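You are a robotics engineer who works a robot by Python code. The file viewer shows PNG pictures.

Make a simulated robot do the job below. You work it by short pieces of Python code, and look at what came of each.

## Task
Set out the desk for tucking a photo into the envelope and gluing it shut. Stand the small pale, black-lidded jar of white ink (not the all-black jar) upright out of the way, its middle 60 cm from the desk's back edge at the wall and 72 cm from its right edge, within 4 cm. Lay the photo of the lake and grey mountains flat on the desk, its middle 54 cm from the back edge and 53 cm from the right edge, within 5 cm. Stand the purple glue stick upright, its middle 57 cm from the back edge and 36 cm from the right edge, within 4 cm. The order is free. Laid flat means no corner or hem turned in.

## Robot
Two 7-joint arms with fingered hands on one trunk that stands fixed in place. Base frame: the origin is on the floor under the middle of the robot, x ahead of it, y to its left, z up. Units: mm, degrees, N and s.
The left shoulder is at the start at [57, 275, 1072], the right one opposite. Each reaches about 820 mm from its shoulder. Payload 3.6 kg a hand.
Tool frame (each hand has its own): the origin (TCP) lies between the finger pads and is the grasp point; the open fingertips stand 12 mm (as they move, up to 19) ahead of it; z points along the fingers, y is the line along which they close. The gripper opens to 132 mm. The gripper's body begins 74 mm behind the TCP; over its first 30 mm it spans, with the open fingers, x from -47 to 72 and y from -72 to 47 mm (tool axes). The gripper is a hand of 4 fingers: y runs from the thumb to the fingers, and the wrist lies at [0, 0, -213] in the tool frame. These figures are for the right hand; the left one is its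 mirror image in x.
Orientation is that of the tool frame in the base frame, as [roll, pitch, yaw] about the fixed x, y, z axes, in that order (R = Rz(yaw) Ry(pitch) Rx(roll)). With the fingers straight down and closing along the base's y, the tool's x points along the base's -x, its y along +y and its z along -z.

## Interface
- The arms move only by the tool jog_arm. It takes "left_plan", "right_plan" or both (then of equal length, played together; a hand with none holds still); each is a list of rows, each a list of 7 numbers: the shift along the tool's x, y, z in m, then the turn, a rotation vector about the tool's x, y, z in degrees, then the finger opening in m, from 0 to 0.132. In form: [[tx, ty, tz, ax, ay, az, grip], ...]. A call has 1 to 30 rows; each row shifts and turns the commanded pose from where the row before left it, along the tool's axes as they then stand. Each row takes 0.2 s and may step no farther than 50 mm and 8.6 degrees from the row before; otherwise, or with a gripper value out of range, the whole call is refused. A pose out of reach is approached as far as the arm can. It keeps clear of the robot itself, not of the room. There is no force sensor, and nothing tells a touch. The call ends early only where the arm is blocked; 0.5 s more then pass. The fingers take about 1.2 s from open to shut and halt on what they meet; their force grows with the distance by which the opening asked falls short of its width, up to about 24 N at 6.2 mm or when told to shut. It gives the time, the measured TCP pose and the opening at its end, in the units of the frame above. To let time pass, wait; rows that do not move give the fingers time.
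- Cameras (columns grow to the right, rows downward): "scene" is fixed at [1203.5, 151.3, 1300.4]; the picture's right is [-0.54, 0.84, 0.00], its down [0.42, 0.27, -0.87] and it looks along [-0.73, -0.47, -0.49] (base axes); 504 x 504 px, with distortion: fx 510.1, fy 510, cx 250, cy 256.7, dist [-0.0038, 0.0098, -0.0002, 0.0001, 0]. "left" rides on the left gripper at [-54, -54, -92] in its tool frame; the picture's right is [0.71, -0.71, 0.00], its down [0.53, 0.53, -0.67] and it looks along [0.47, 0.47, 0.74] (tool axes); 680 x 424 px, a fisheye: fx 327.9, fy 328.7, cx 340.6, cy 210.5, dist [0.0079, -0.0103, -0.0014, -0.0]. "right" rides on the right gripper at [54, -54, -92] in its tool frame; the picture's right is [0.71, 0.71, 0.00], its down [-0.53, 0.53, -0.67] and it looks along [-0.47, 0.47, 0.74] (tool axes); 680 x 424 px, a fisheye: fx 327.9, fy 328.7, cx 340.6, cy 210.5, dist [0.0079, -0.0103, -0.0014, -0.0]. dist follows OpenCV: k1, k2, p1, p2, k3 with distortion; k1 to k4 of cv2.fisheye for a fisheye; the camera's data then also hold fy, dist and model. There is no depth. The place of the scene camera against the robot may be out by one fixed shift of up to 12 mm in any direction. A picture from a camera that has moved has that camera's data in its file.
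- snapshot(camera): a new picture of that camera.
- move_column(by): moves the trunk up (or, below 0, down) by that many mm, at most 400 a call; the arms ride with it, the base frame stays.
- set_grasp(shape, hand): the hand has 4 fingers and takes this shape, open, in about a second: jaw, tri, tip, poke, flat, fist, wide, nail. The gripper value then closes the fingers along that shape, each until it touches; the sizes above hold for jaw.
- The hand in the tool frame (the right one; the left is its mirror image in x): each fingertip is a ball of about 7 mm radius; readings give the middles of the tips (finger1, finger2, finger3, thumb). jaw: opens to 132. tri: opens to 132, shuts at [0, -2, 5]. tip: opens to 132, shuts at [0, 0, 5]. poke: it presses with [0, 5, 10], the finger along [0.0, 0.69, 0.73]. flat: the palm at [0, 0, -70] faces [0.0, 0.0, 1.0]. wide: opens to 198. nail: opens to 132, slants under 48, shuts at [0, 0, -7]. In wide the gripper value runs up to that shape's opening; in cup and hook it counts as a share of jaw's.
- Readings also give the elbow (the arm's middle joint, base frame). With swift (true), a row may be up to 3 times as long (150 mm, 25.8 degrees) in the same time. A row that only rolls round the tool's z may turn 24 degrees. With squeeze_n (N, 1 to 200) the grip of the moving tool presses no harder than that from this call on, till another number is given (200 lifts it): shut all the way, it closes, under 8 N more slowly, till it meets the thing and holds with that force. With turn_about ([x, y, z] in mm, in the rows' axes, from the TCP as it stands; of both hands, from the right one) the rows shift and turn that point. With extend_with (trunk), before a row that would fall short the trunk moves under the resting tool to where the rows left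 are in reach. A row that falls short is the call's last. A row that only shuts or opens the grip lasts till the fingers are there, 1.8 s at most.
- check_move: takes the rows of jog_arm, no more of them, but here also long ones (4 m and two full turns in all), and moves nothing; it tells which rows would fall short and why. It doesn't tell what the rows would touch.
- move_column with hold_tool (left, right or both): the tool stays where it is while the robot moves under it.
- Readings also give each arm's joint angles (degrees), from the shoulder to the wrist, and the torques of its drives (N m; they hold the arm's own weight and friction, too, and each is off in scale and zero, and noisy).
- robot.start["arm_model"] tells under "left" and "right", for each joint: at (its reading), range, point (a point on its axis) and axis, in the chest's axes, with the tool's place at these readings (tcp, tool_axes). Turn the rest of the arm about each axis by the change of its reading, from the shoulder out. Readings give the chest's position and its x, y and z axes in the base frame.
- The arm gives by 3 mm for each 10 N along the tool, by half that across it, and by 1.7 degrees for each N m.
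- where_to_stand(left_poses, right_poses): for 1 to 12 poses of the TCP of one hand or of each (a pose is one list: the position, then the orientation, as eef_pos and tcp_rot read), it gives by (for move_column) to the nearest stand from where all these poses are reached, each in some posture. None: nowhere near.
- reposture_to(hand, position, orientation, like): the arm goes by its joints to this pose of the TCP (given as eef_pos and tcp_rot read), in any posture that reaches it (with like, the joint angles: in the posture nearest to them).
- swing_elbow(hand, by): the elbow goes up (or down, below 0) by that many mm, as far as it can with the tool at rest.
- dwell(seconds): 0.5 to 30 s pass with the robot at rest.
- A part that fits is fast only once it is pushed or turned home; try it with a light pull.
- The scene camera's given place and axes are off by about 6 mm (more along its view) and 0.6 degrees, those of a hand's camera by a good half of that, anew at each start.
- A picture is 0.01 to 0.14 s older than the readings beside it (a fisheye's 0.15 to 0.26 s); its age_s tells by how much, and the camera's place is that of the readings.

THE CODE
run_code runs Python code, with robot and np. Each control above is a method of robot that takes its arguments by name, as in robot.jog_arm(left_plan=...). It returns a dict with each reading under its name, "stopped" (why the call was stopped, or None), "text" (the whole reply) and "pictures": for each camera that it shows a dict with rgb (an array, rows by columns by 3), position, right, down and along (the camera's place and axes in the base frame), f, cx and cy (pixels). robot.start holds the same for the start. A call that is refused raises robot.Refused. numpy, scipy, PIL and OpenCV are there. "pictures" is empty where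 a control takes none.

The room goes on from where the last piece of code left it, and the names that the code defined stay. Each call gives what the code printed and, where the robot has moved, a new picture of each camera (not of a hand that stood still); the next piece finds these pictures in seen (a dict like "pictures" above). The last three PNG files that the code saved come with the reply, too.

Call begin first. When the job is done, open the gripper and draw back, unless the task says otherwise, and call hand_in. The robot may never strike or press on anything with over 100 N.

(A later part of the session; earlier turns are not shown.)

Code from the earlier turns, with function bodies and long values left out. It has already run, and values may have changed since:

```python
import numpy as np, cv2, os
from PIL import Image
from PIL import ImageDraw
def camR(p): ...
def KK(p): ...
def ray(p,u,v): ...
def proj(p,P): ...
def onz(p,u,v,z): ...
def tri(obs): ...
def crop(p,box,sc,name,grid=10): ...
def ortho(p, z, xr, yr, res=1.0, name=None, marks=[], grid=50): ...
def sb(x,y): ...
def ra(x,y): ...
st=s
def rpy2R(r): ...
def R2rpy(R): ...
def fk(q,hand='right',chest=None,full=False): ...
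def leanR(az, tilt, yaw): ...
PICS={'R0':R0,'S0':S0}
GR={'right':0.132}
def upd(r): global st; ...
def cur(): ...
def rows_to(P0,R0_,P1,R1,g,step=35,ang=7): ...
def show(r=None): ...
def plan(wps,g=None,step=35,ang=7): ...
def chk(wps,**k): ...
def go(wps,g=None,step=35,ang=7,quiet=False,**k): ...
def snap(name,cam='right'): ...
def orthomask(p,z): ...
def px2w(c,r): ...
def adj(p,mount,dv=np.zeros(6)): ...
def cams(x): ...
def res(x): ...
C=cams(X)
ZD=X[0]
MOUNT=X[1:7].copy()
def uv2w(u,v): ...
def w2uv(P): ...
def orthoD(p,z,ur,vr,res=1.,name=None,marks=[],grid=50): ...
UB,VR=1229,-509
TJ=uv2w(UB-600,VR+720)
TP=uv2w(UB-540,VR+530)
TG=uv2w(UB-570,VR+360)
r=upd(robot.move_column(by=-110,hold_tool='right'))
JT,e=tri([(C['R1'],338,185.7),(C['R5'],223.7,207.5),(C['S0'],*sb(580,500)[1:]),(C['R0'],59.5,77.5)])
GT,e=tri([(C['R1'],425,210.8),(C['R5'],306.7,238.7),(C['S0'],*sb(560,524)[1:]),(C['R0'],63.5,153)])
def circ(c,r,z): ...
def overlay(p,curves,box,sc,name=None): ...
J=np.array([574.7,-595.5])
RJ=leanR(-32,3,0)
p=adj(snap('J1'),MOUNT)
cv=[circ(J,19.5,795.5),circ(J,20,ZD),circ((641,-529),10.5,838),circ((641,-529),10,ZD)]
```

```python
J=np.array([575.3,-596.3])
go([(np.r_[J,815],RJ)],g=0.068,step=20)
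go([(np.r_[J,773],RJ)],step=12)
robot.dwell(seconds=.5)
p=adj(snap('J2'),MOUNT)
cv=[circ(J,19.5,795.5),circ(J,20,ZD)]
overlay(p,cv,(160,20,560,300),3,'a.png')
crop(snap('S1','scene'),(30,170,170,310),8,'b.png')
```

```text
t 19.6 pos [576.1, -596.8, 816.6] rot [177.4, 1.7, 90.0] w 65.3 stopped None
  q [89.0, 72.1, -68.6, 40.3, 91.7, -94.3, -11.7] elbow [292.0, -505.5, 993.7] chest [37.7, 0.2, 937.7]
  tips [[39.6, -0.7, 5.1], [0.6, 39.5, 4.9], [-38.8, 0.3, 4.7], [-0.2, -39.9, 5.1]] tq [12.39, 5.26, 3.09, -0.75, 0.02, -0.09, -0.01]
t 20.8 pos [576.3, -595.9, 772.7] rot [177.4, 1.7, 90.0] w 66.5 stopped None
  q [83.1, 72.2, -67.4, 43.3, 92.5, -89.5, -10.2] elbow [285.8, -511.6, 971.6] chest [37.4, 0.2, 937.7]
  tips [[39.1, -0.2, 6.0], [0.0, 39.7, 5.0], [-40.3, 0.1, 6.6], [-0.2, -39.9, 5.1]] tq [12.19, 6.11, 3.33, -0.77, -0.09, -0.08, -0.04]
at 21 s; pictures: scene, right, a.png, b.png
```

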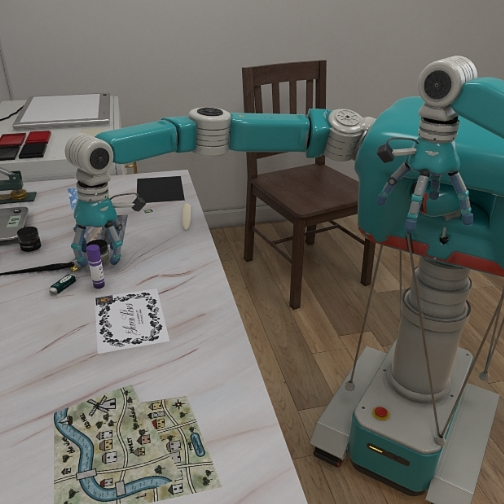

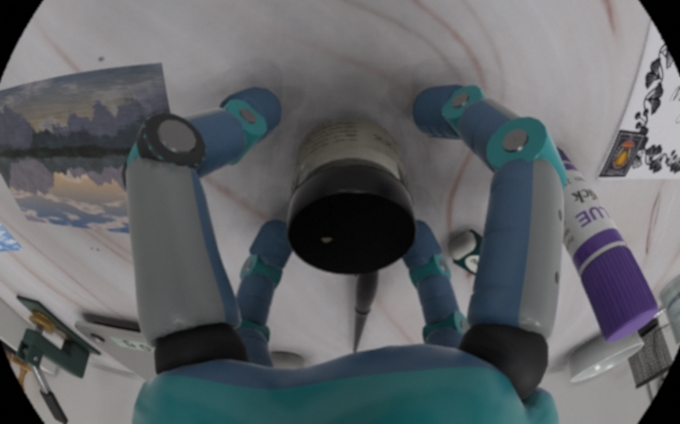

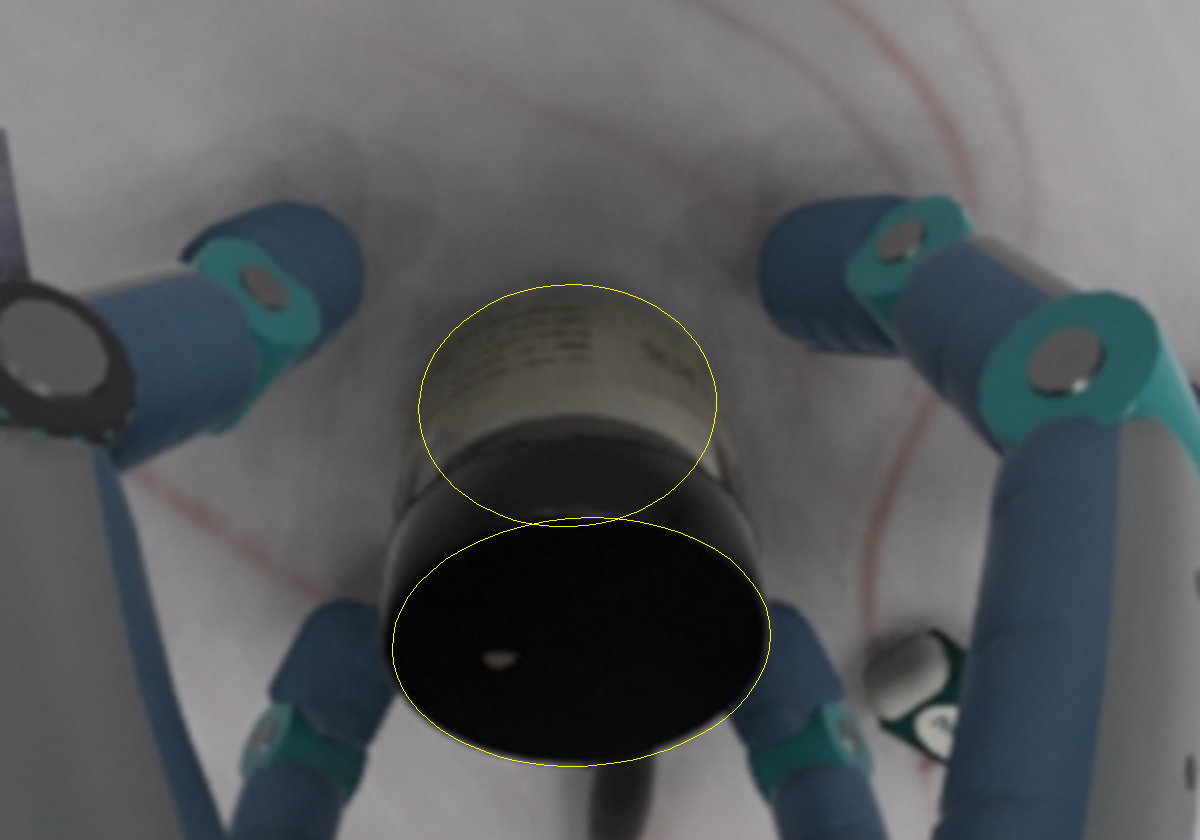

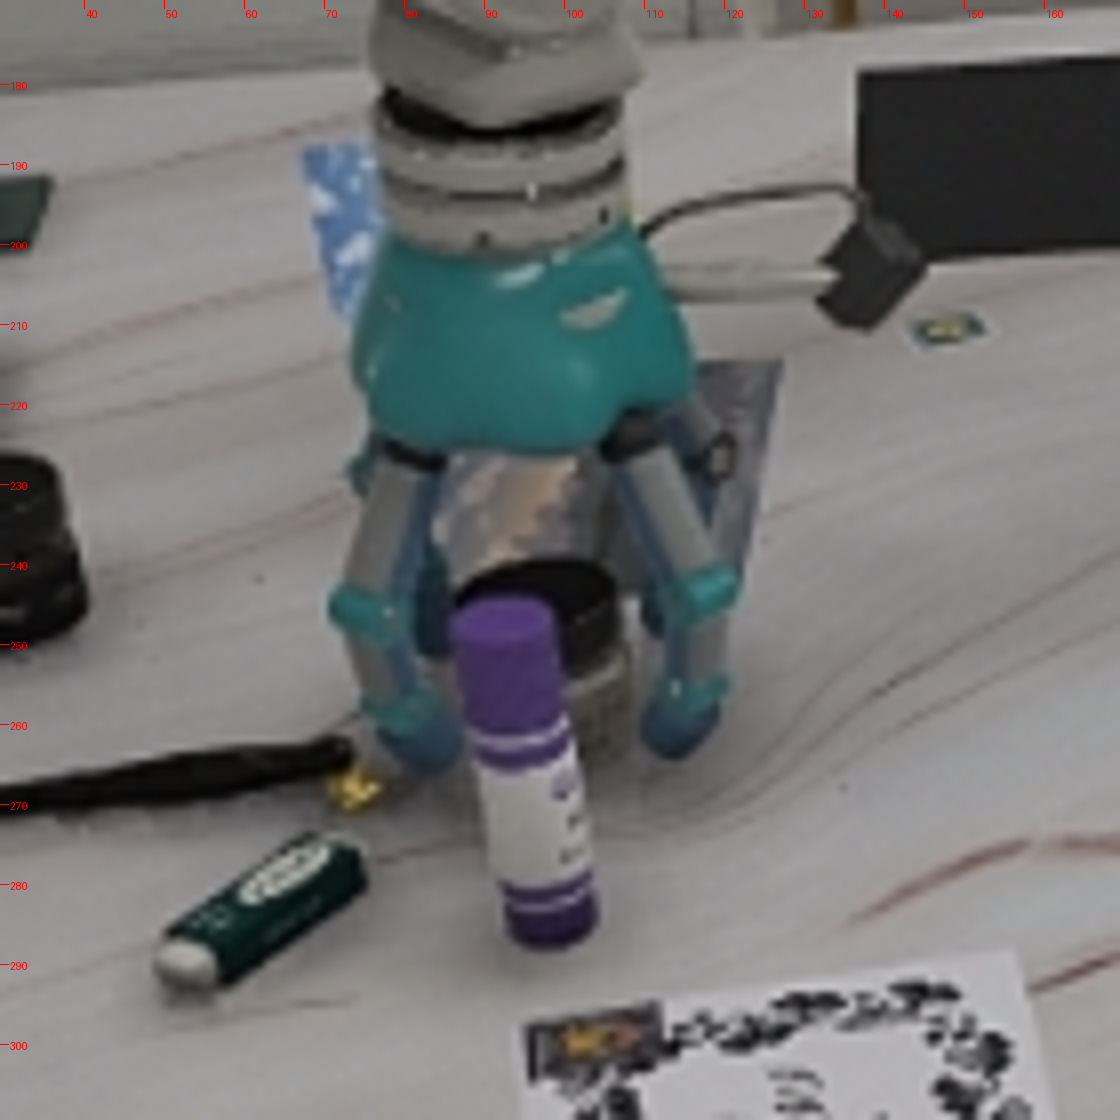

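```python
def grip(g,**k):
    GR['right']=g
    r=upd(robot.jog_arm(right_plan=[[0,0,0,0,0,0,g]],**k)); return r
grip(0.0,squeeze_n=10); upd(robot.dwell(seconds=.5)); show()
ZJ=cur()[0][2]; snap('J3')
P,R=cur()
go([(P+[0,0,45],RJ)],step=9)
crop(snap('S2','scene'),(30,170,170,310),8,'b.png')
```

```text
t 23.6 pos [575.4, -597.2, 772.3] rot [177.4, 1.7, 90.0] w 34.7 stopped None
  q [83.2, 72.1, -67.4, 43.1, 92.4, -89.5, -10.4] elbow [288.4, -511.1, 969.3] chest [37.5, 0.1, 937.7]
  tips [[24.2, 0.3, 4.5], [0.1, 23.9, 4.9], [-24.5, -0.3, 4.7], [-0.3, -23.3, 4.7]] tq [12.18, 6.21, 3.45, -0.6, -0.02, -0.02, 0.05]
t 25.1 pos [575.8, -596.8, 817.4] rot [177.4, 1.7, 90.0] w 34.7 stopped None
  q [88.6, 71.6, -68.4, 39.6, 91.5, -94.1, -12.1] elbow [290.9, -502.1, 994.3] chest [36.5, 0.1, 942.2]
  tips [[24.2, 0.3, 4.5], [0.1, 23.9, 4.9], [-24.5, -0.3, 4.7], [-0.3, -23.3, 4.7]] tq [12.22, 5.05, 3.06, -0.39, 0.01, 0.01, -0.01]
at 25 s; pictures: scene, right, b.png
```

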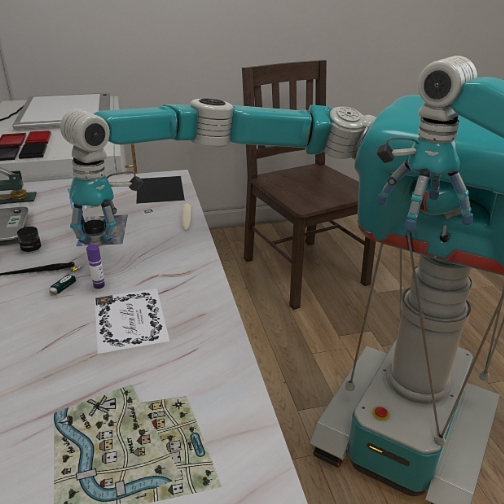

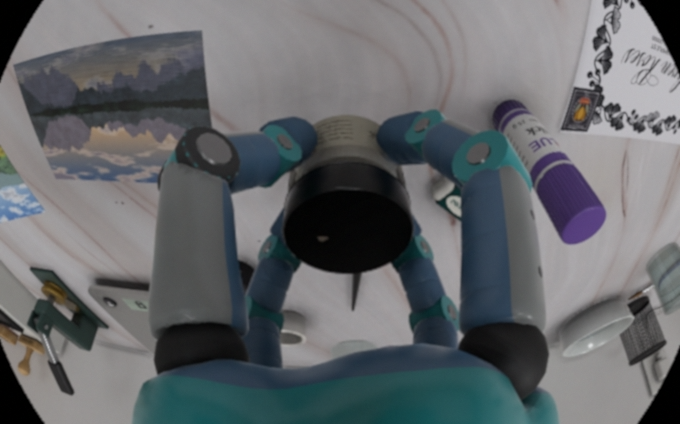

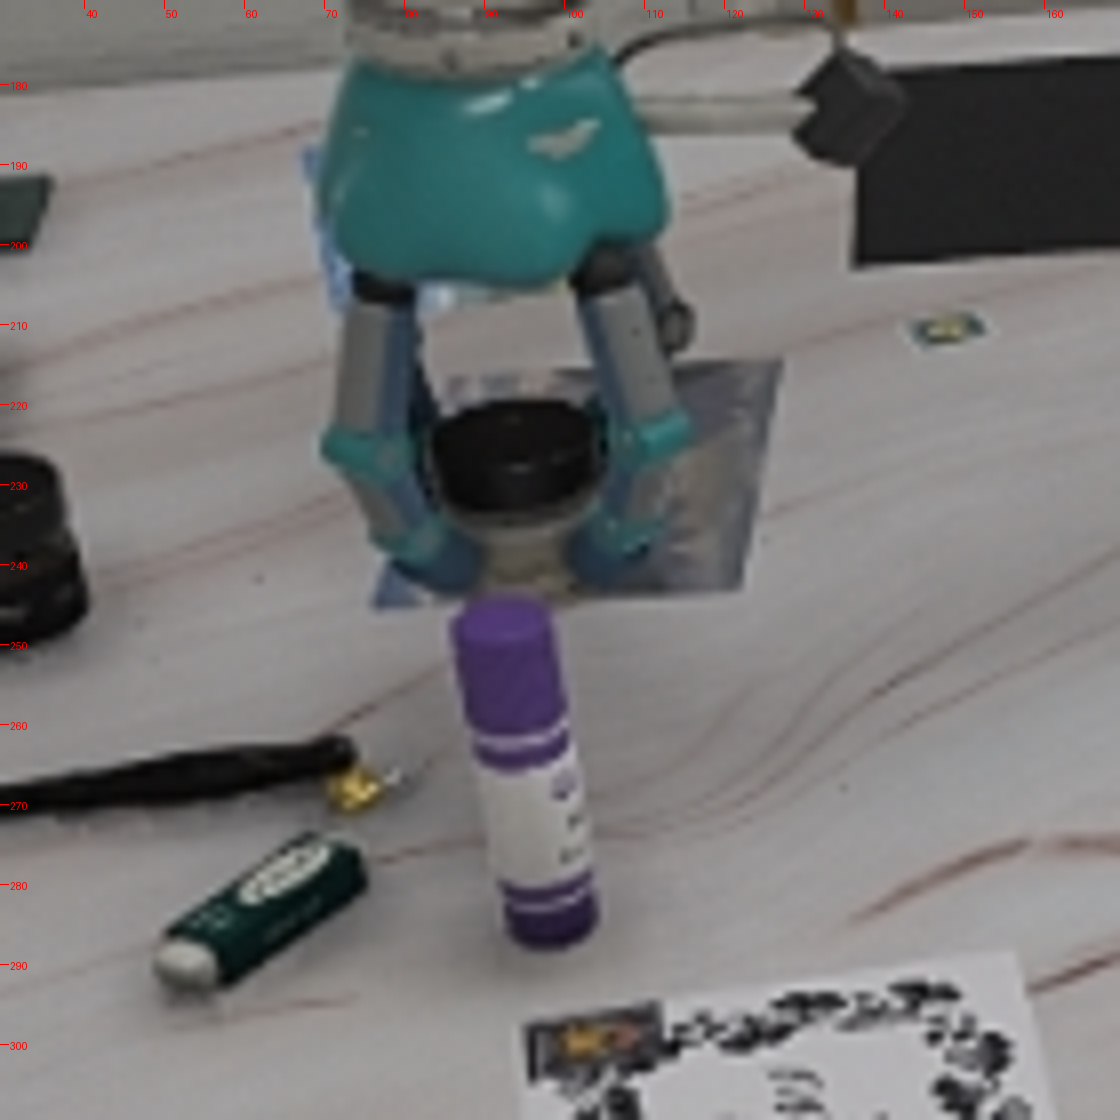

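```python
go([(np.r_[uv2w(690,-10),820],RJ),(np.r_[TJ,815],RJ)],step=22)
go([(np.r_[TJ,785],RJ)],step=10)
robot.dwell(seconds=.5)
p=adj(snap('J4'),MOUNT)
orthoD(p,ZD,(520,900),(0,450),.4,'a.png',marks=[w2uv(TJ)])
```

```text
t 29.2 pos [595.6, -296.6, 815.2] rot [177.6, 1.6, 89.9] w 34.4 stopped None
  q [95.8, 58.5, -69.2, 75.1, 93.3, -95.7, 37.6] elbow [341.4, -442.7, 993.9] chest [38.3, 0.6, 934.6]
  tips [[24.2, 0.3, 4.5], [0.1, 23.9, 4.9], [-24.5, -0.3, 4.7], [-0.3, -23.3, 4.7]] tq [14.0, 4.84, 5.02, -0.41, -0.08, 0.04, 0.01]
t 30.4 pos [594.1, -296.0, 785.1] rot [177.4, 1.6, 89.9] w 34.4 stopped None
  q [92.7, 58.4, -69.5, 76.8, 91.7, -92.8, 38.6] elbow [343.3, -449.2, 978.3] chest [38.2, 0.8, 934.6]
  tips [[24.2, 0.3, 4.5], [0.1, 23.9, 4.9], [-24.5, -0.3, 4.7], [-0.3, -23.3, 4.7]] tq [13.89, 5.08, 5.27, -0.92, -0.02, 0.03, -0.01]
at 31 s; pictures: scene, right, a.png
```

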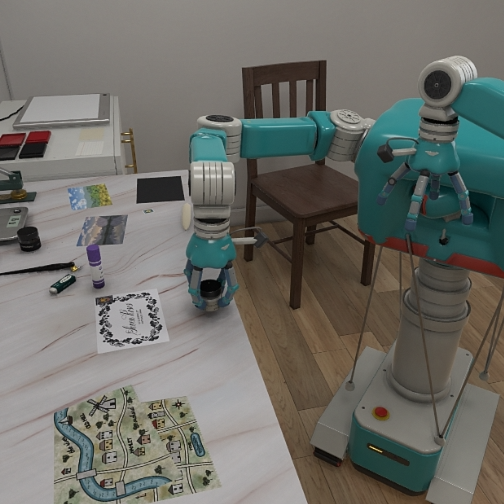

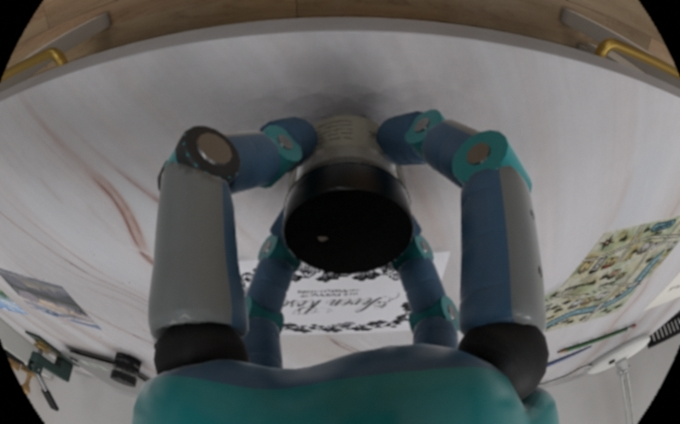

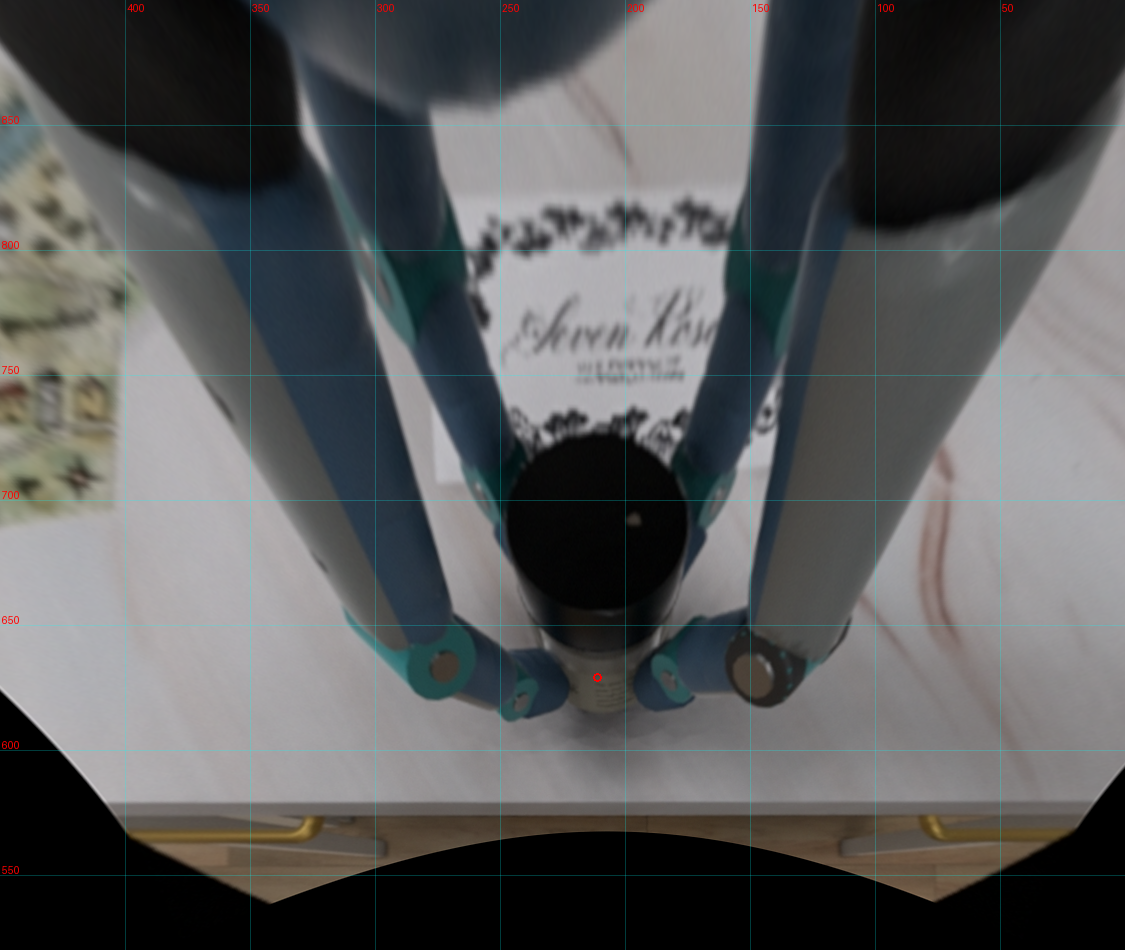

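```python
def shift(d,n=1,g=None,**k):
    P,R=cur(); t=R.T@np.array(d,float)/1000/n
    if g is not None: GR['right']=g
    r=upd(robot.jog_arm(right_plan=[[*map(float,t),0,0,0,GR['right']]]*n,**k))
    print(r['right_eef_pos'],r['right_tcp_rot'],r['right_joint torques'],r['right_gripper_width'],r['stopped']); return r
shift([0,0,-9],3)
shift([0,0,-2.5],2)
shift([0,0,-2],2)
print(st['right_fingertips'])
```

```text
[593.4, -295.3, 777.9] [177.4, 1.6, 89.9] [13.88, 4.54, 5.2, -0.46, -0.04, 0.03, 0.03] 34.4 None
[593.7, -296.8, 774.1] [177.4, 1.6, 89.9] [13.92, 5.2, 5.28, -0.41, -0.03, 0.02, 0.03] 34.4 None
[594.0, -295.5, 773.0] [177.4, 1.6, 89.9] [13.93, 4.3, 5.13, -0.81, -0.09, 0.0, 0.05] 34.4 None
[[24.2, 0.3, 4.5], [0.1, 23.9, 4.9], [-24.5, -0.3, 4.7], [-0.3, -23.3, 4.7]]
at 33 s; pictures: scene, right
```

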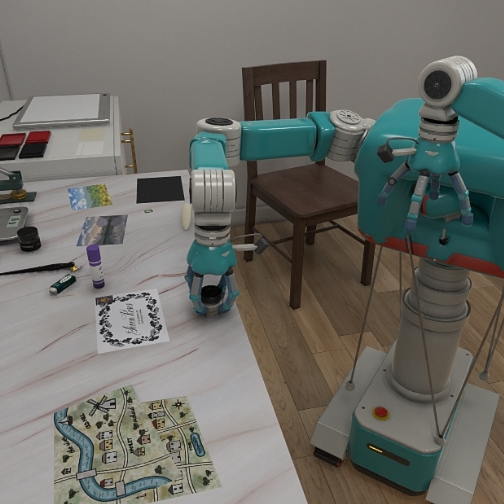

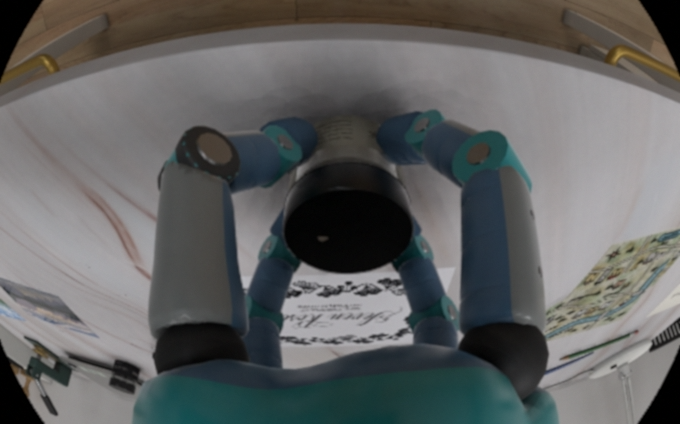

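```python
t0=st['right_joint torques'][0]
for i in range(3):
    shift([0,0,-1.2],1)
    if st['right_joint torques'][0]<t0-0.8: break
```

```text
[594.0, -295.7, 772.5] [177.4, 1.6, 89.9] [12.19, 4.91, 4.43, -0.5, -0.14, 0.01, 0.03] 34.6 None
at 33 s; pictures: scene
```

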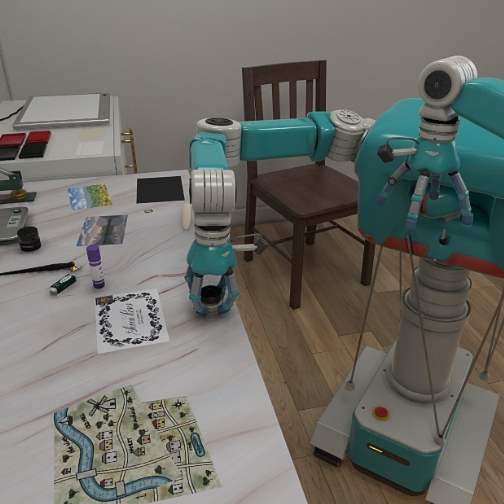

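```python
grip(0.046); grip(0.072); show()
P,R=cur()
go([(P+[0,0,95],RJ)],step=16)
robot.dwell(seconds=.5)
p=adj(snap('J5'),MOUNT)
overlay(p,[circ(TJ,19.5,794.5),circ(TJ,20,751)],(200,0,500,200),4,'a.png')
```

```text
t 35.5 pos [594.3, -296.2, 770.9] rot [177.4, 1.6, 89.9] w 71.3 stopped None
  q [91.2, 58.2, -69.6, 77.4, 90.9, -91.4, 38.8] elbow [339.2, -446.3, 969.8] chest [38.1, 0.8, 934.6]
  tips [[43.5, -0.2, 5.8], [0.2, 42.3, 5.2], [-41.1, 0.2, 4.3], [-0.2, -43.0, 5.0]] tq [13.78, 4.6, 5.11, -0.54, 0.01, -0.03, 0.02]
t 37.2 pos [595.7, -294.7, 865.6] rot [177.6, 1.6, 89.8] w 71.7 stopped None
  q [100.3, 58.0, -67.5, 71.5, 94.6, -101.2, 36.1] elbow [341.8, -434.8, 1015.9] chest [37.6, 0.3, 936.8]
  tips [[43.5, -0.2, 5.8], [0.2, 42.3, 5.2], [-42.5, 0.1, 4.6], [-0.2, -43.0, 5.0]] tq [14.33, 4.31, 4.97, -0.82, 0.0, -0.1, 0.0]
at 38 s; pictures: scene, right, a.png
```

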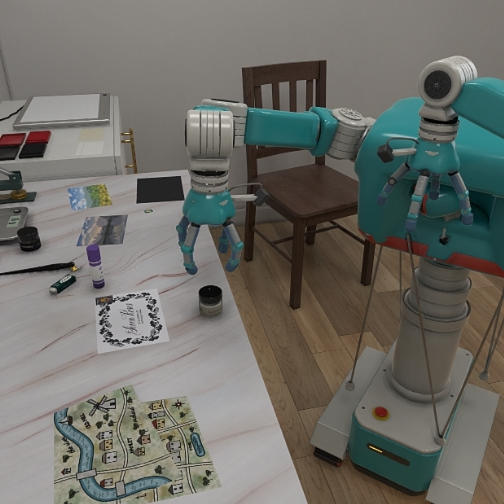

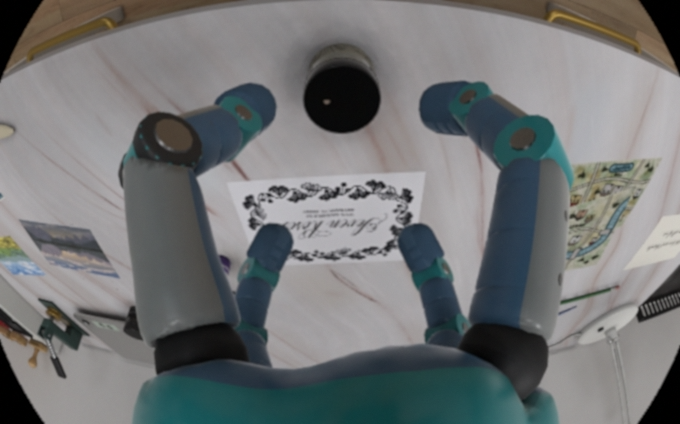

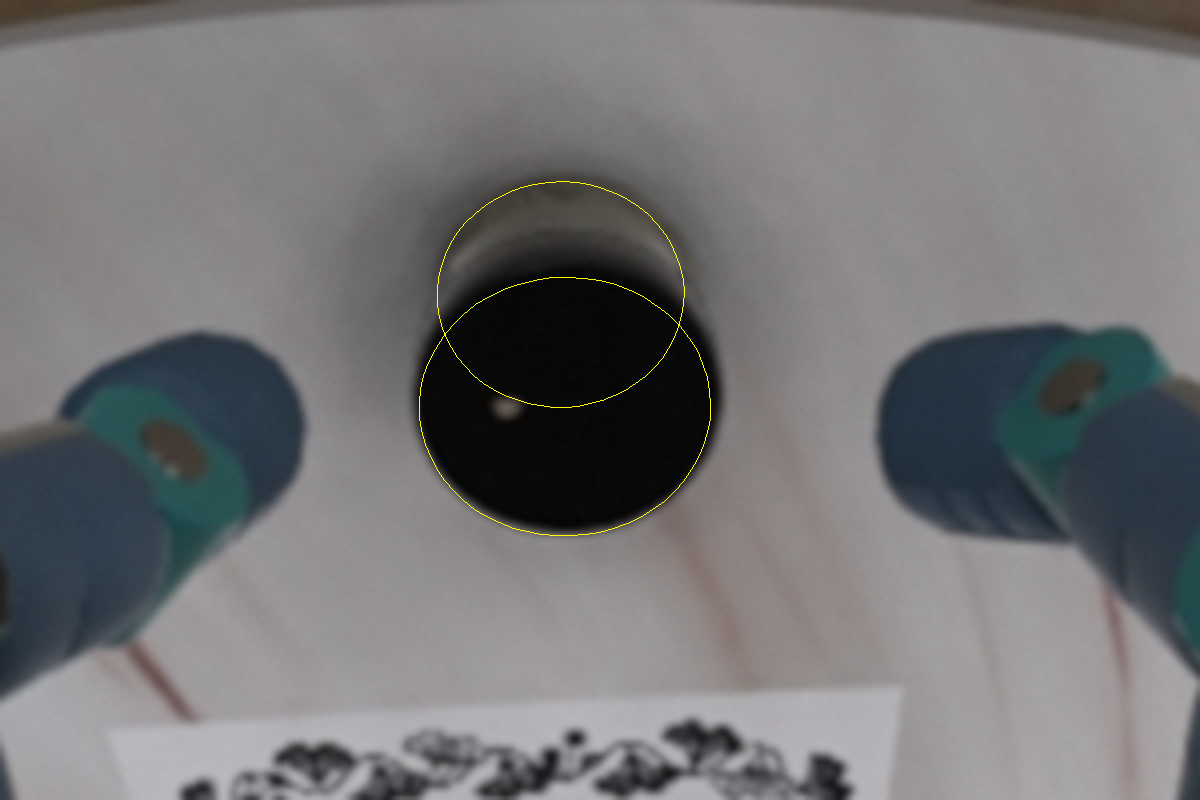

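```python
RV=leanR(0,0,0); PC=uv2w(821,-163); print(PC)
chk([(np.r_[uv2w(720,-20),866],RV),(np.r_[PC,850],RV),(np.r_[PC,760],RV),(np.r_[TP,760],RV)],step=50)
go([(np.r_[uv2w(720,-20),866],RV),(np.r_[PC,850],RV)],g=0.08)
robot.dwell(seconds=.5)
p=adj(snap('P1'),MOUNT)
orthoD(p,751,(680,960),(-330,0),.3,'a.png',marks=[(821,-163)])
```

```text
[ 465.28 -695.79]
every row is in reach
right fingertips at the last pose, as now bent (base frame): [[501.0, -429.0, 754.0], [543.0, -472.0, 754.0], [501.0, -515.0, 754.0], [458.0, -473.0, 754.0]]
t 40.8 pos [463.8, -696.1, 849.4] rot [179.8, -0.2, 90.1] w 78.8 stopped None
  q [85.0, 88.4, -66.2, 42.6, 95.1, -100.6, -25.0] elbow [218.1, -551.0, 1008.9] chest [37.4, -0.7, 935.4]
  tips [[46.7, -0.6, 5.4], [-0.1, 45.7, 5.1], [-45.9, -0.4, 4.7], [1.1, -46.3, 5.2]] tq [8.31, 6.37, 3.01, -0.55, 0.0, -0.01, 0.07]
at 41 s; pictures: scene, right, a.png
```

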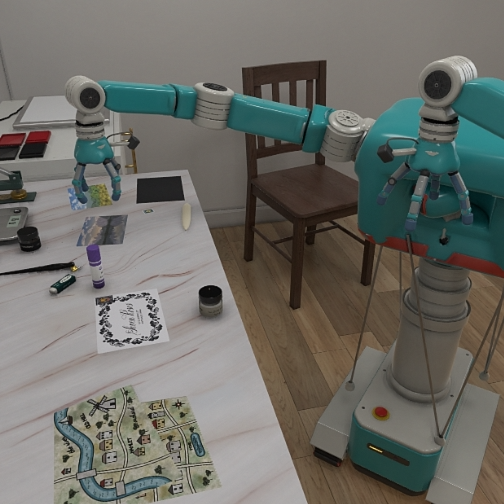

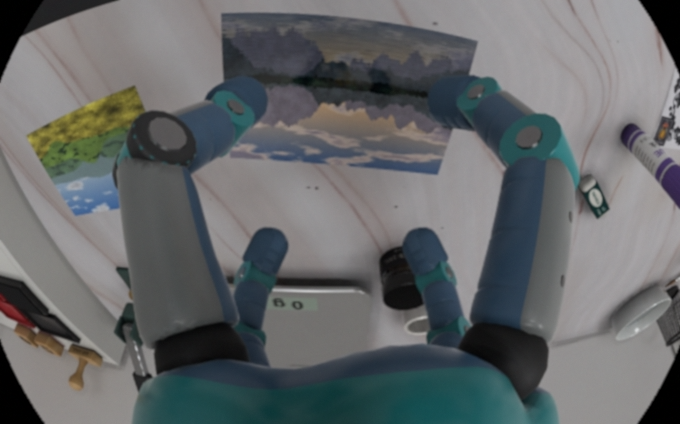

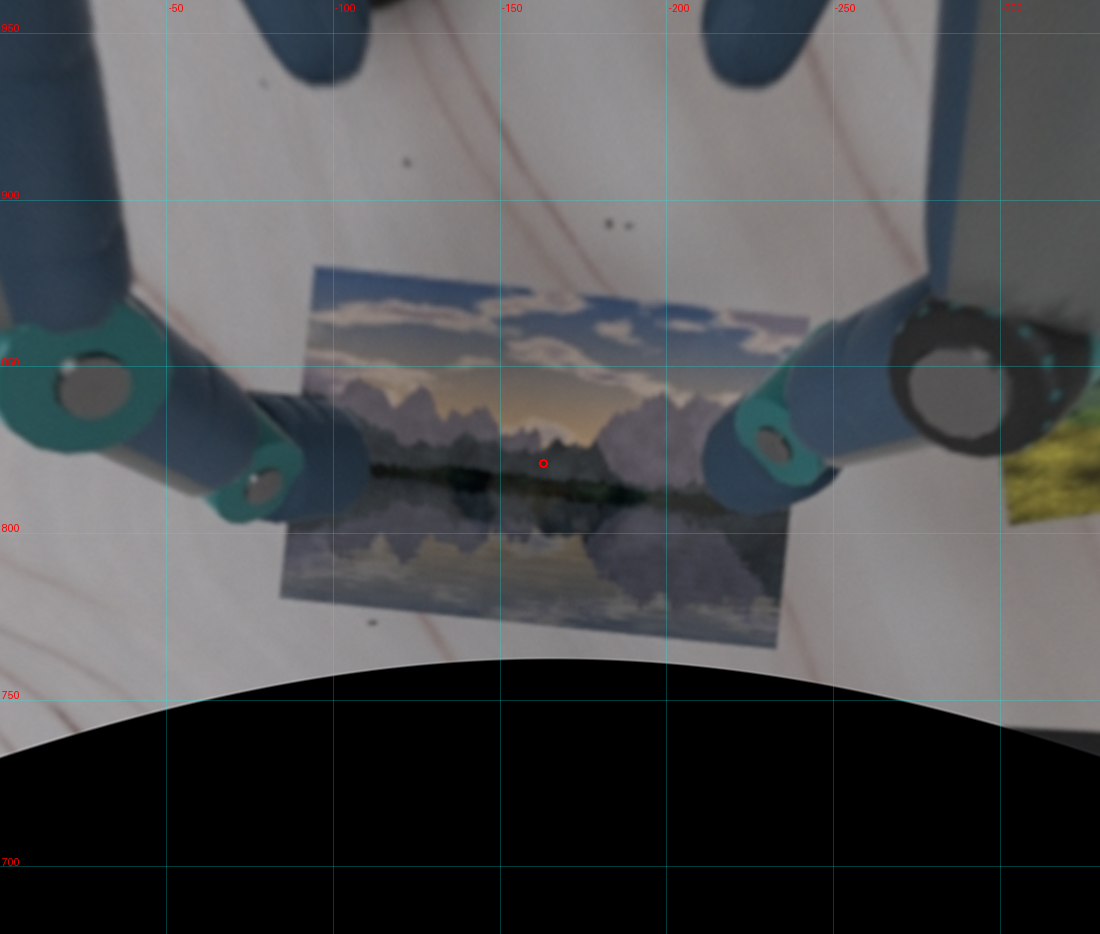

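```python
PC=uv2w(822.5,-163.5)
go([(np.r_[PC,790],RV)],step=20)
go([(np.r_[PC,770],RV)],step=8)
T0=np.array(st['right_joint torques'])
for i in range(9):
    shift([0,0,-1.3],1)
    d=np.array(st['right_joint torques'])-T0
    print('   ',d[:3],st['right_fingertips'])
    if d[0]+d[1]+d[2]<-2.2: break
```

```text
t 42.5 pos [463.9, -696.7, 790.7] rot [179.9, 0.0, 90.0] w 78.8 stopped None
  q [75.1, 88.9, -65.2, 47.9, 99.2, -92.3, -22.5] elbow [209.1, -556.1, 988.7] chest [37.2, -0.8, 935.4]
  tips [[46.7, -0.6, 5.4], [-0.1, 45.7, 5.1], [-45.9, -0.4, 4.7], [1.1, -46.3, 5.2]] tq [8.1, 7.95, 3.76, -0.89, 0.06, -0.03, 0.05]
t 43.5 pos [468.0, -698.4, 769.3] rot [179.8, 0.0, 90.0] w 78.8 stopped None
  q [72.6, 87.8, -65.1, 47.2, 99.9, -89.8, -22.9] elbow [212.0, -558.9, 977.3] chest [37.2, -0.7, 935.4]
  tips [[46.7, -0.6, 5.4], [-0.1, 45.7, 5.1], [-45.9, -0.4, 4.7], [1.1, -46.3, 5.2]] tq [8.32, 7.92, 3.6, -1.24, -0.07, 0.0, -0.01]
[468.8, -698.1, 766.9] [179.9, 0.0, 90.0] [8.5, 8.01, 3.62, -1.27, 0.04, -0.01, -0.01] 78.8 None
    [0.18 0.09 0.02] [[46.7, -0.6, 5.4], [-0.1, 45.7, 5.1], [-45.9, -0.4, 4.7], [1.1, -46.3, 5.2]]
[468.5, -698.5, 766.2] [179.9, 0.0, 90.0] [8.08, 8.8, 3.81, -1.02, 0.02, 0.03, 0.06] 78.8 None
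    [-0.24  0.88  0.21] [[46.7, -0.6, 5.4], [-0.1, 45.7, 5.1], [-45.9, -0.4, 4.7], [1.1, -46.3, 5.2]]
[467.0, -697.8, 764.8] [179.9, 0.0, 90.0] [8.29, 8.65, 3.76, -0.86, 0.09, 0.03, 0.08] 78.8 None
    [-0.03  0.73  0.16] [[46.7, -0.6, 5.4], [-0.1, 45.7, 5.1], [-45.9, -0.4, 4.7], [1.1, -46.3, 5.2]]
[468.1, -697.9, 763.8] [179.9, 0.0, 90.0] [8.21, 8.7, 3.75, -0.99, 0.11, 0.03, 0.08] 78.8 None
    [-0.11  0.78  0.15] [[46.7, -0.6, 5.4], [-0.1, 45.7, 5.1], [-45.9, -0.4, 4.7], [1.1, -46.3, 5.2]]
[466.7, -697.6, 763.6] [179.9, 0.0, 90.0] [8.07, 8.59, 3.58, -0.9, 0.08, 0.03, 0.06] 78.8 None
    [-0.25  0.67 -0.02] [[46.7, -0.6, 5.4], [-0.1, 45.7, 5.1], [-45.9, -0.4, 4.7], [1.1, -46.3, 5.2]]
[467.8, -699.2, 762.3] [179.8, 0.1, 89.9] [7.77, 7.14, 2.87, -0.78, 0.13, 0.0, 0.03] 78.9 None
    [-0.55 -0.78 -0.73] [[46.7, -0.6, 5.4], [-0.1, 45.7, 5.1], [-45.9, -0.4, 4.7], [1.1, -46.3, 5.2]]
[467.5, -698.7, 762.5] [-180.0, -0.1, 89.9] [7.04, 6.71, 2.1, -0.94, -0.26, 0.01, 0.0] 79.5 None
    [-1.28 -1.21 -1.5 ] [[46.4, 0.1, 4.9], [-0.1, 45.7, 5.1], [-47.6, 0.1, 5.4], [1.1, -46.3, 5.2]]
at 48 s; pictures: scene, right
```

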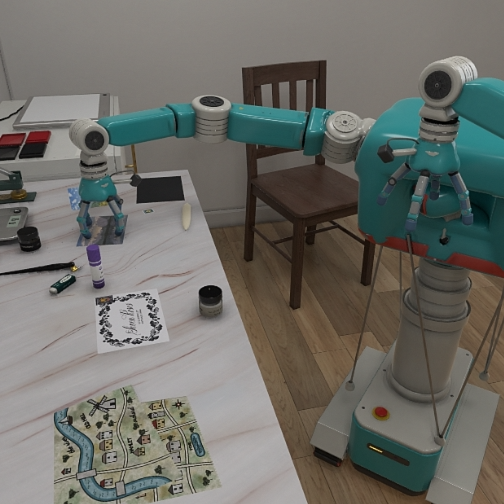

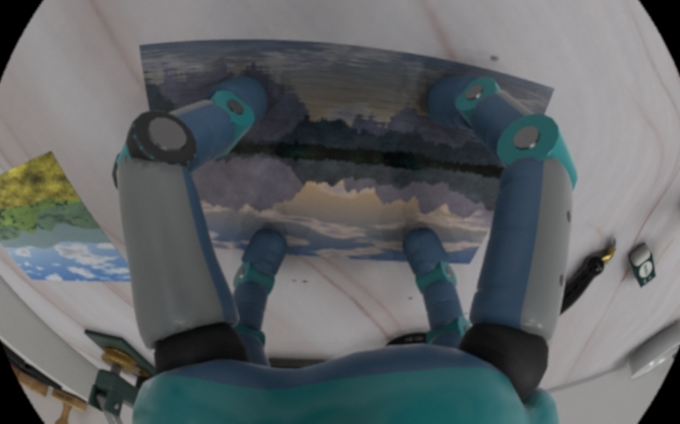

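```python
PA=snap('P2')
D=np.r_[TP-PC,0]; L=np.linalg.norm(D); D/=L; print(L,D)
shift(D*25,6); robot.dwell(seconds=.5)
PB=snap('P3')
Image.fromarray(np.vstack([PA['rgb'],PB['rgb']])).save('a.png')
```

```text
227.73339676033464 [0.16 0.99 0.  ]
[472.3, -675.7, 762.8] [-180.0, 0.0, 89.9] [6.42, 6.12, 2.88, -0.48, 0.1, -0.17, 0.03] 79.9 None
at 50 s; pictures: scene, right, a.png
```

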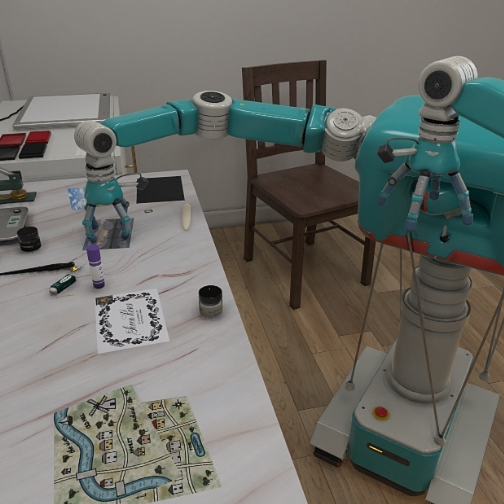

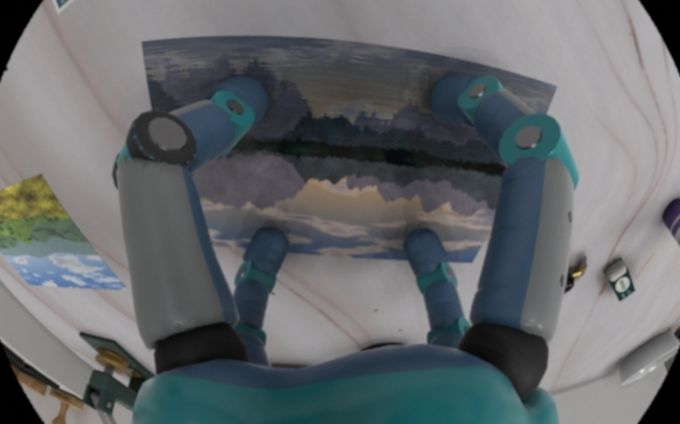

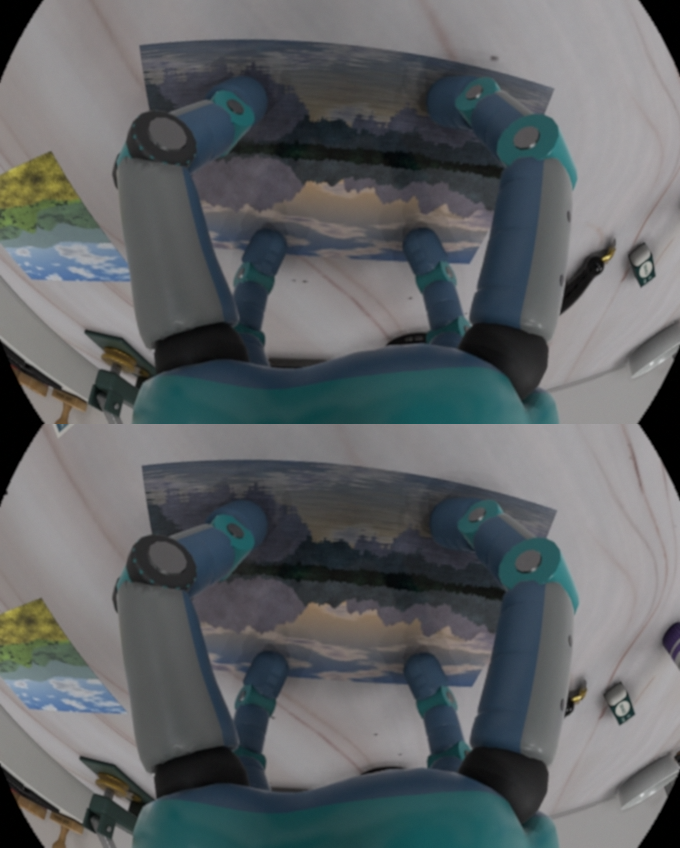

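```python
for k in range(2):
    shift(D*60,10)
    print(st['right_fingertips'],st['chest position'])
```

```text
[482.0, -616.0, 762.8] [179.8, -0.1, 89.9] [6.02, 5.23, 2.69, -0.6, 0.05, -0.12, -0.01] 79.6 None
[[46.9, -0.8, 5.7], [0.2, 46.2, 6.3], [-47.5, 0.6, 4.6], [1.1, -46.3, 5.2]] [36.1, 0.5, 942.2]
[490.4, -556.7, 762.6] [179.9, 0.3, 89.8] [6.43, 4.88, 3.01, -0.42, 0.23, 0.01, 0.01] 79.9 None
[[46.6, -0.4, 5.5], [-0.2, 46.6, 5.0], [-47.5, 0.6, 4.6], [1.1, -46.3, 5.2]] [36.1, 0.5, 942.2]
at 55 s; pictures: scene, right
```

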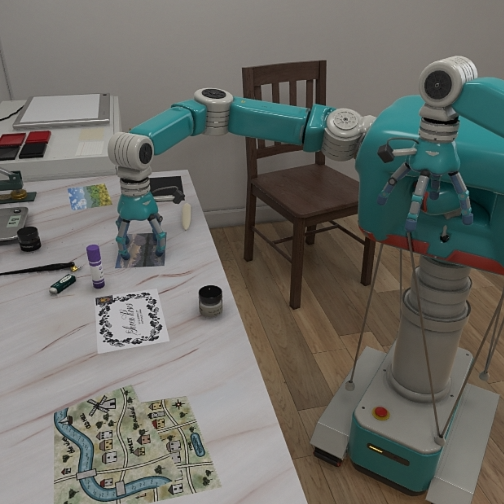

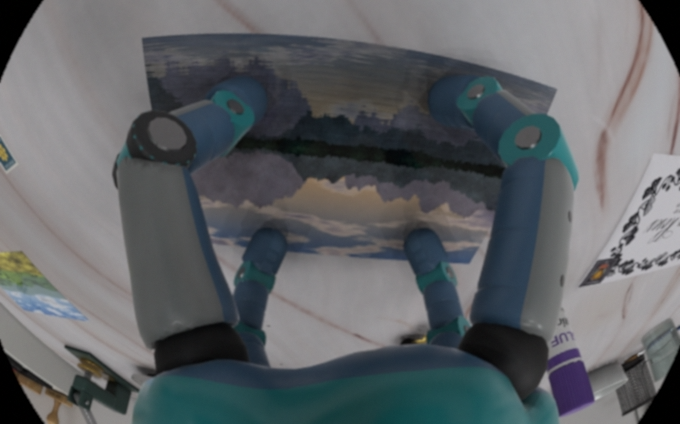

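```python
p=adj(snap('P4'),MOUNT); ZD=750.7
cs=np.array([onz(p,*c,ZD) for c in [(142,38),(557,89),(473,264)]])
ctr=(cs[0]+cs[2])/2; print([w2uv(c) for c in cs],w2uv(ctr),w2uv(cur()[0]))
d=np.r_[TP-ctr[:2],0]; print(d)
assert np.linalg.norm(d)<100
shift(d,14)
shift([0,0,8],4)
P,R=cur()
go([(np.r_[P[:2],875],RV)],step=25)
robot.dwell(seconds=.5)
p=adj(snap('P5'),MOUNT)
orthoD(p,ZD,(560,900),(-200,260),.4,'a.png',marks=[w2uv(TP),w2uv(TJ),w2uv(TG)])
```

```text
[array([ 680.92, -116.  ]), array([699. ,  34.3]), array([799.93,  24.2 ])] [740.42 -45.9 ] [740.41 -46.88]
[10.94 83.67  0.  ]
[502.9, -473.4, 762.8] [179.7, 0.0, 89.9] [6.47, 3.96, 2.46, -0.01, 0.21, -0.01, 0.05] 79.5 None
[502.1, -472.4, 766.9] [-179.8, 0.3, 90.1] [10.02, 6.11, 4.95, -0.97, -0.03, -0.07, 0.02] 80.2 None
t 61.8 pos [503.4, -471.0, 873.4] rot [179.7, -0.1, 90.0] w 80.0 stopped None
  q [85.2, 85.1, -56.1, 83.8, 98.9, -104.3, 20.9] elbow [228.7, -544.3, 1012.0] chest [37.6, -0.9, 938.5]
  tips [[46.0, 0.1, 5.9], [0.2, 45.5, 5.7], [-47.5, 0.6, 4.6], [1.1, -46.3, 5.2]] tq [9.83, 4.86, 4.82, -0.75, 0.0, -0.04, 0.05]
at 62 s; pictures: scene, right, a.png
```

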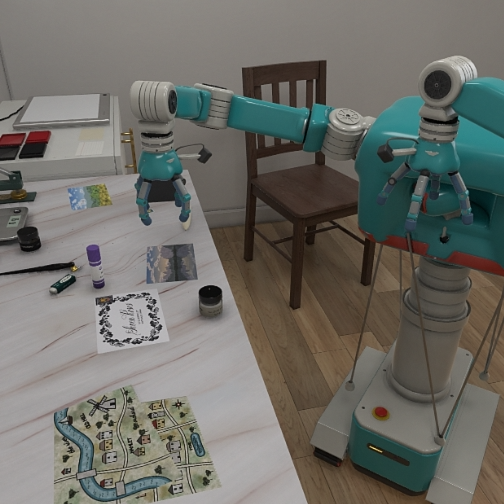

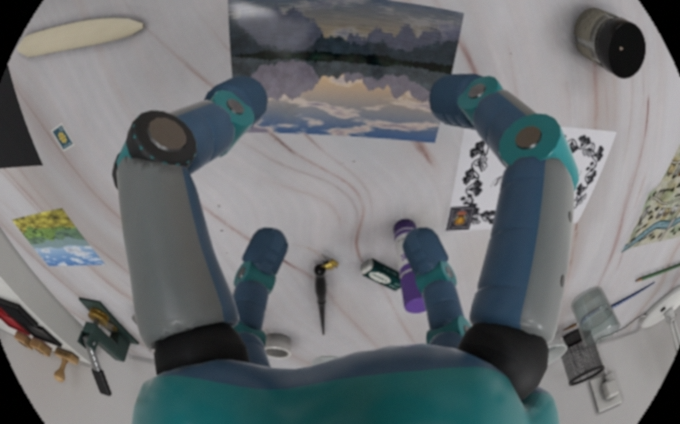

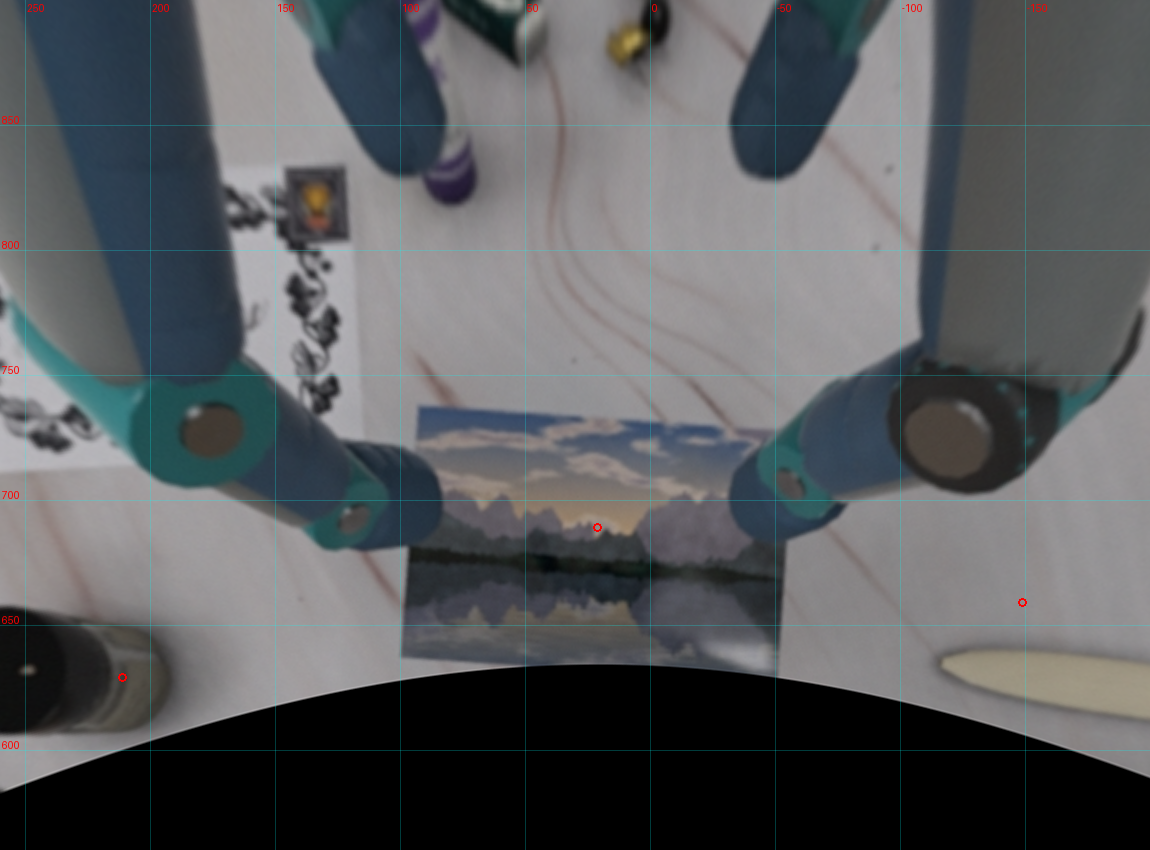

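```python
G=np.array([641.,-529.5]); TG2=uv2w(665,-149)
for tilt in (0,3,5,7,9):
    R=leanR(-24,tilt,0); print(tilt)
    chk([(np.r_[G,880],R),(np.r_[G,803],R),(np.r_[G,840],R),(np.r_[TG2,840],R),(np.r_[TG2,803],R)],step=50)
```

```text
0
right hand would fall short: row 3 (row 3: the arm is stretched; short by 29.0 mm and 0.0 degrees; another posture of the arm reaches the last pose; with extend_with the robot looks for a place from which the rows are in reach)
right fingertips at the last pose, as now bent (base frame): [[363.0, -529.0, 800.0], [409.0, -577.0, 800.0], [363.0, -623.0, 800.0], [317.0, -576.0, 800.0]]
3
right hand would fall short: row 3 (row 3: the arm is stretched; short by 19.0 mm and 0.0 degrees; another posture of the arm reaches the last pose; with extend_with the robot looks for a place from which the rows are in reach)
right fingertips at the last pose, as now bent (base frame): [[363.0, -529.0, 799.0], [409.0, -577.0, 802.0], [363.0, -623.0, 801.0], [317.0, -576.0, 798.0]]
5
right hand would fall short: row 3 (row 3: the arm is stretched; short by 12.0 mm and 0.0 degrees; another posture of the arm reaches the last pose; with extend_with the robot looks for a place from which the rows are in reach)
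right fingertips at the last pose, as now bent (base frame): [[363.0, -529.0, 798.0], [409.0, -576.0, 803.0], [363.0, -623.0, 801.0], [317.0, -576.0, 796.0]]
7
right hand would fall short: row 3 (row 3: the arm is stretched; short by 5.0 mm and 0.0 degrees; another posture of the arm reaches the last pose; with extend_with the robot looks for a place from which the rows are in reach)
right fingertips at the last pose, as now bent (base frame): [[363.0, -530.0, 797.0], [409.0, -577.0, 804.0], [363.0, -623.0, 802.0], [317.0, -577.0, 794.0]]
9
every row is in reach
right fingertips at the last pose, as now bent (base frame): [[364.0, -530.0, 797.0], [409.0, -577.0, 806.0], [363.0, -624.0, 803.0], [318.0, -577.0, 793.0]]
at 62 s; pictures: scene
```

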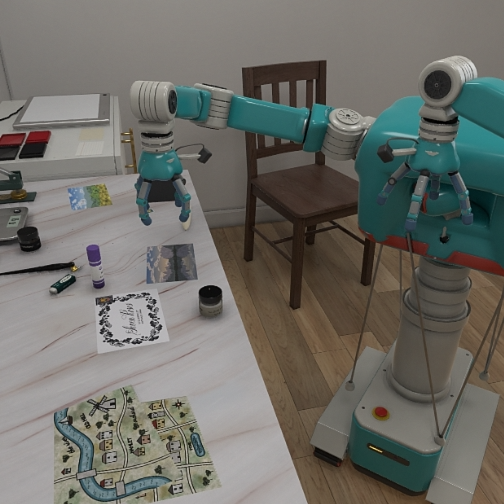

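```python
RG=leanR(-24,10,0)
go([(np.r_[G+[-40,20],880],RG),(np.r_[G+[-6,3],872],RG)],g=0.07,step=25)
robot.dwell(seconds=.5)
p=adj(snap('G1'),MOUNT)
overlay(p,[circ(G,10.5,837),circ(G,10,ZD)],(240,20,440,220),5,'a.png')
```

```text
t 64.2 pos [634.8, -526.8, 871.9] rot [171.0, 3.9, 89.6] w 69.5 stopped None
  q [94.6, 62.5, -60.1, 37.1, 80.6, -95.8, -5.2] elbow [323.6, -463.1, 1011.6] chest [35.4, -0.6, 943.4]
  tips [[42.1, -0.1, 5.2], [0.2, 41.6, 4.9], [-41.8, -0.1, 4.3], [0.0, -41.9, 5.1]] tq [13.01, 4.98, 2.81, 0.61, -0.04, 0.15, 0.08]
at 65 s; pictures: scene, right, a.png
```

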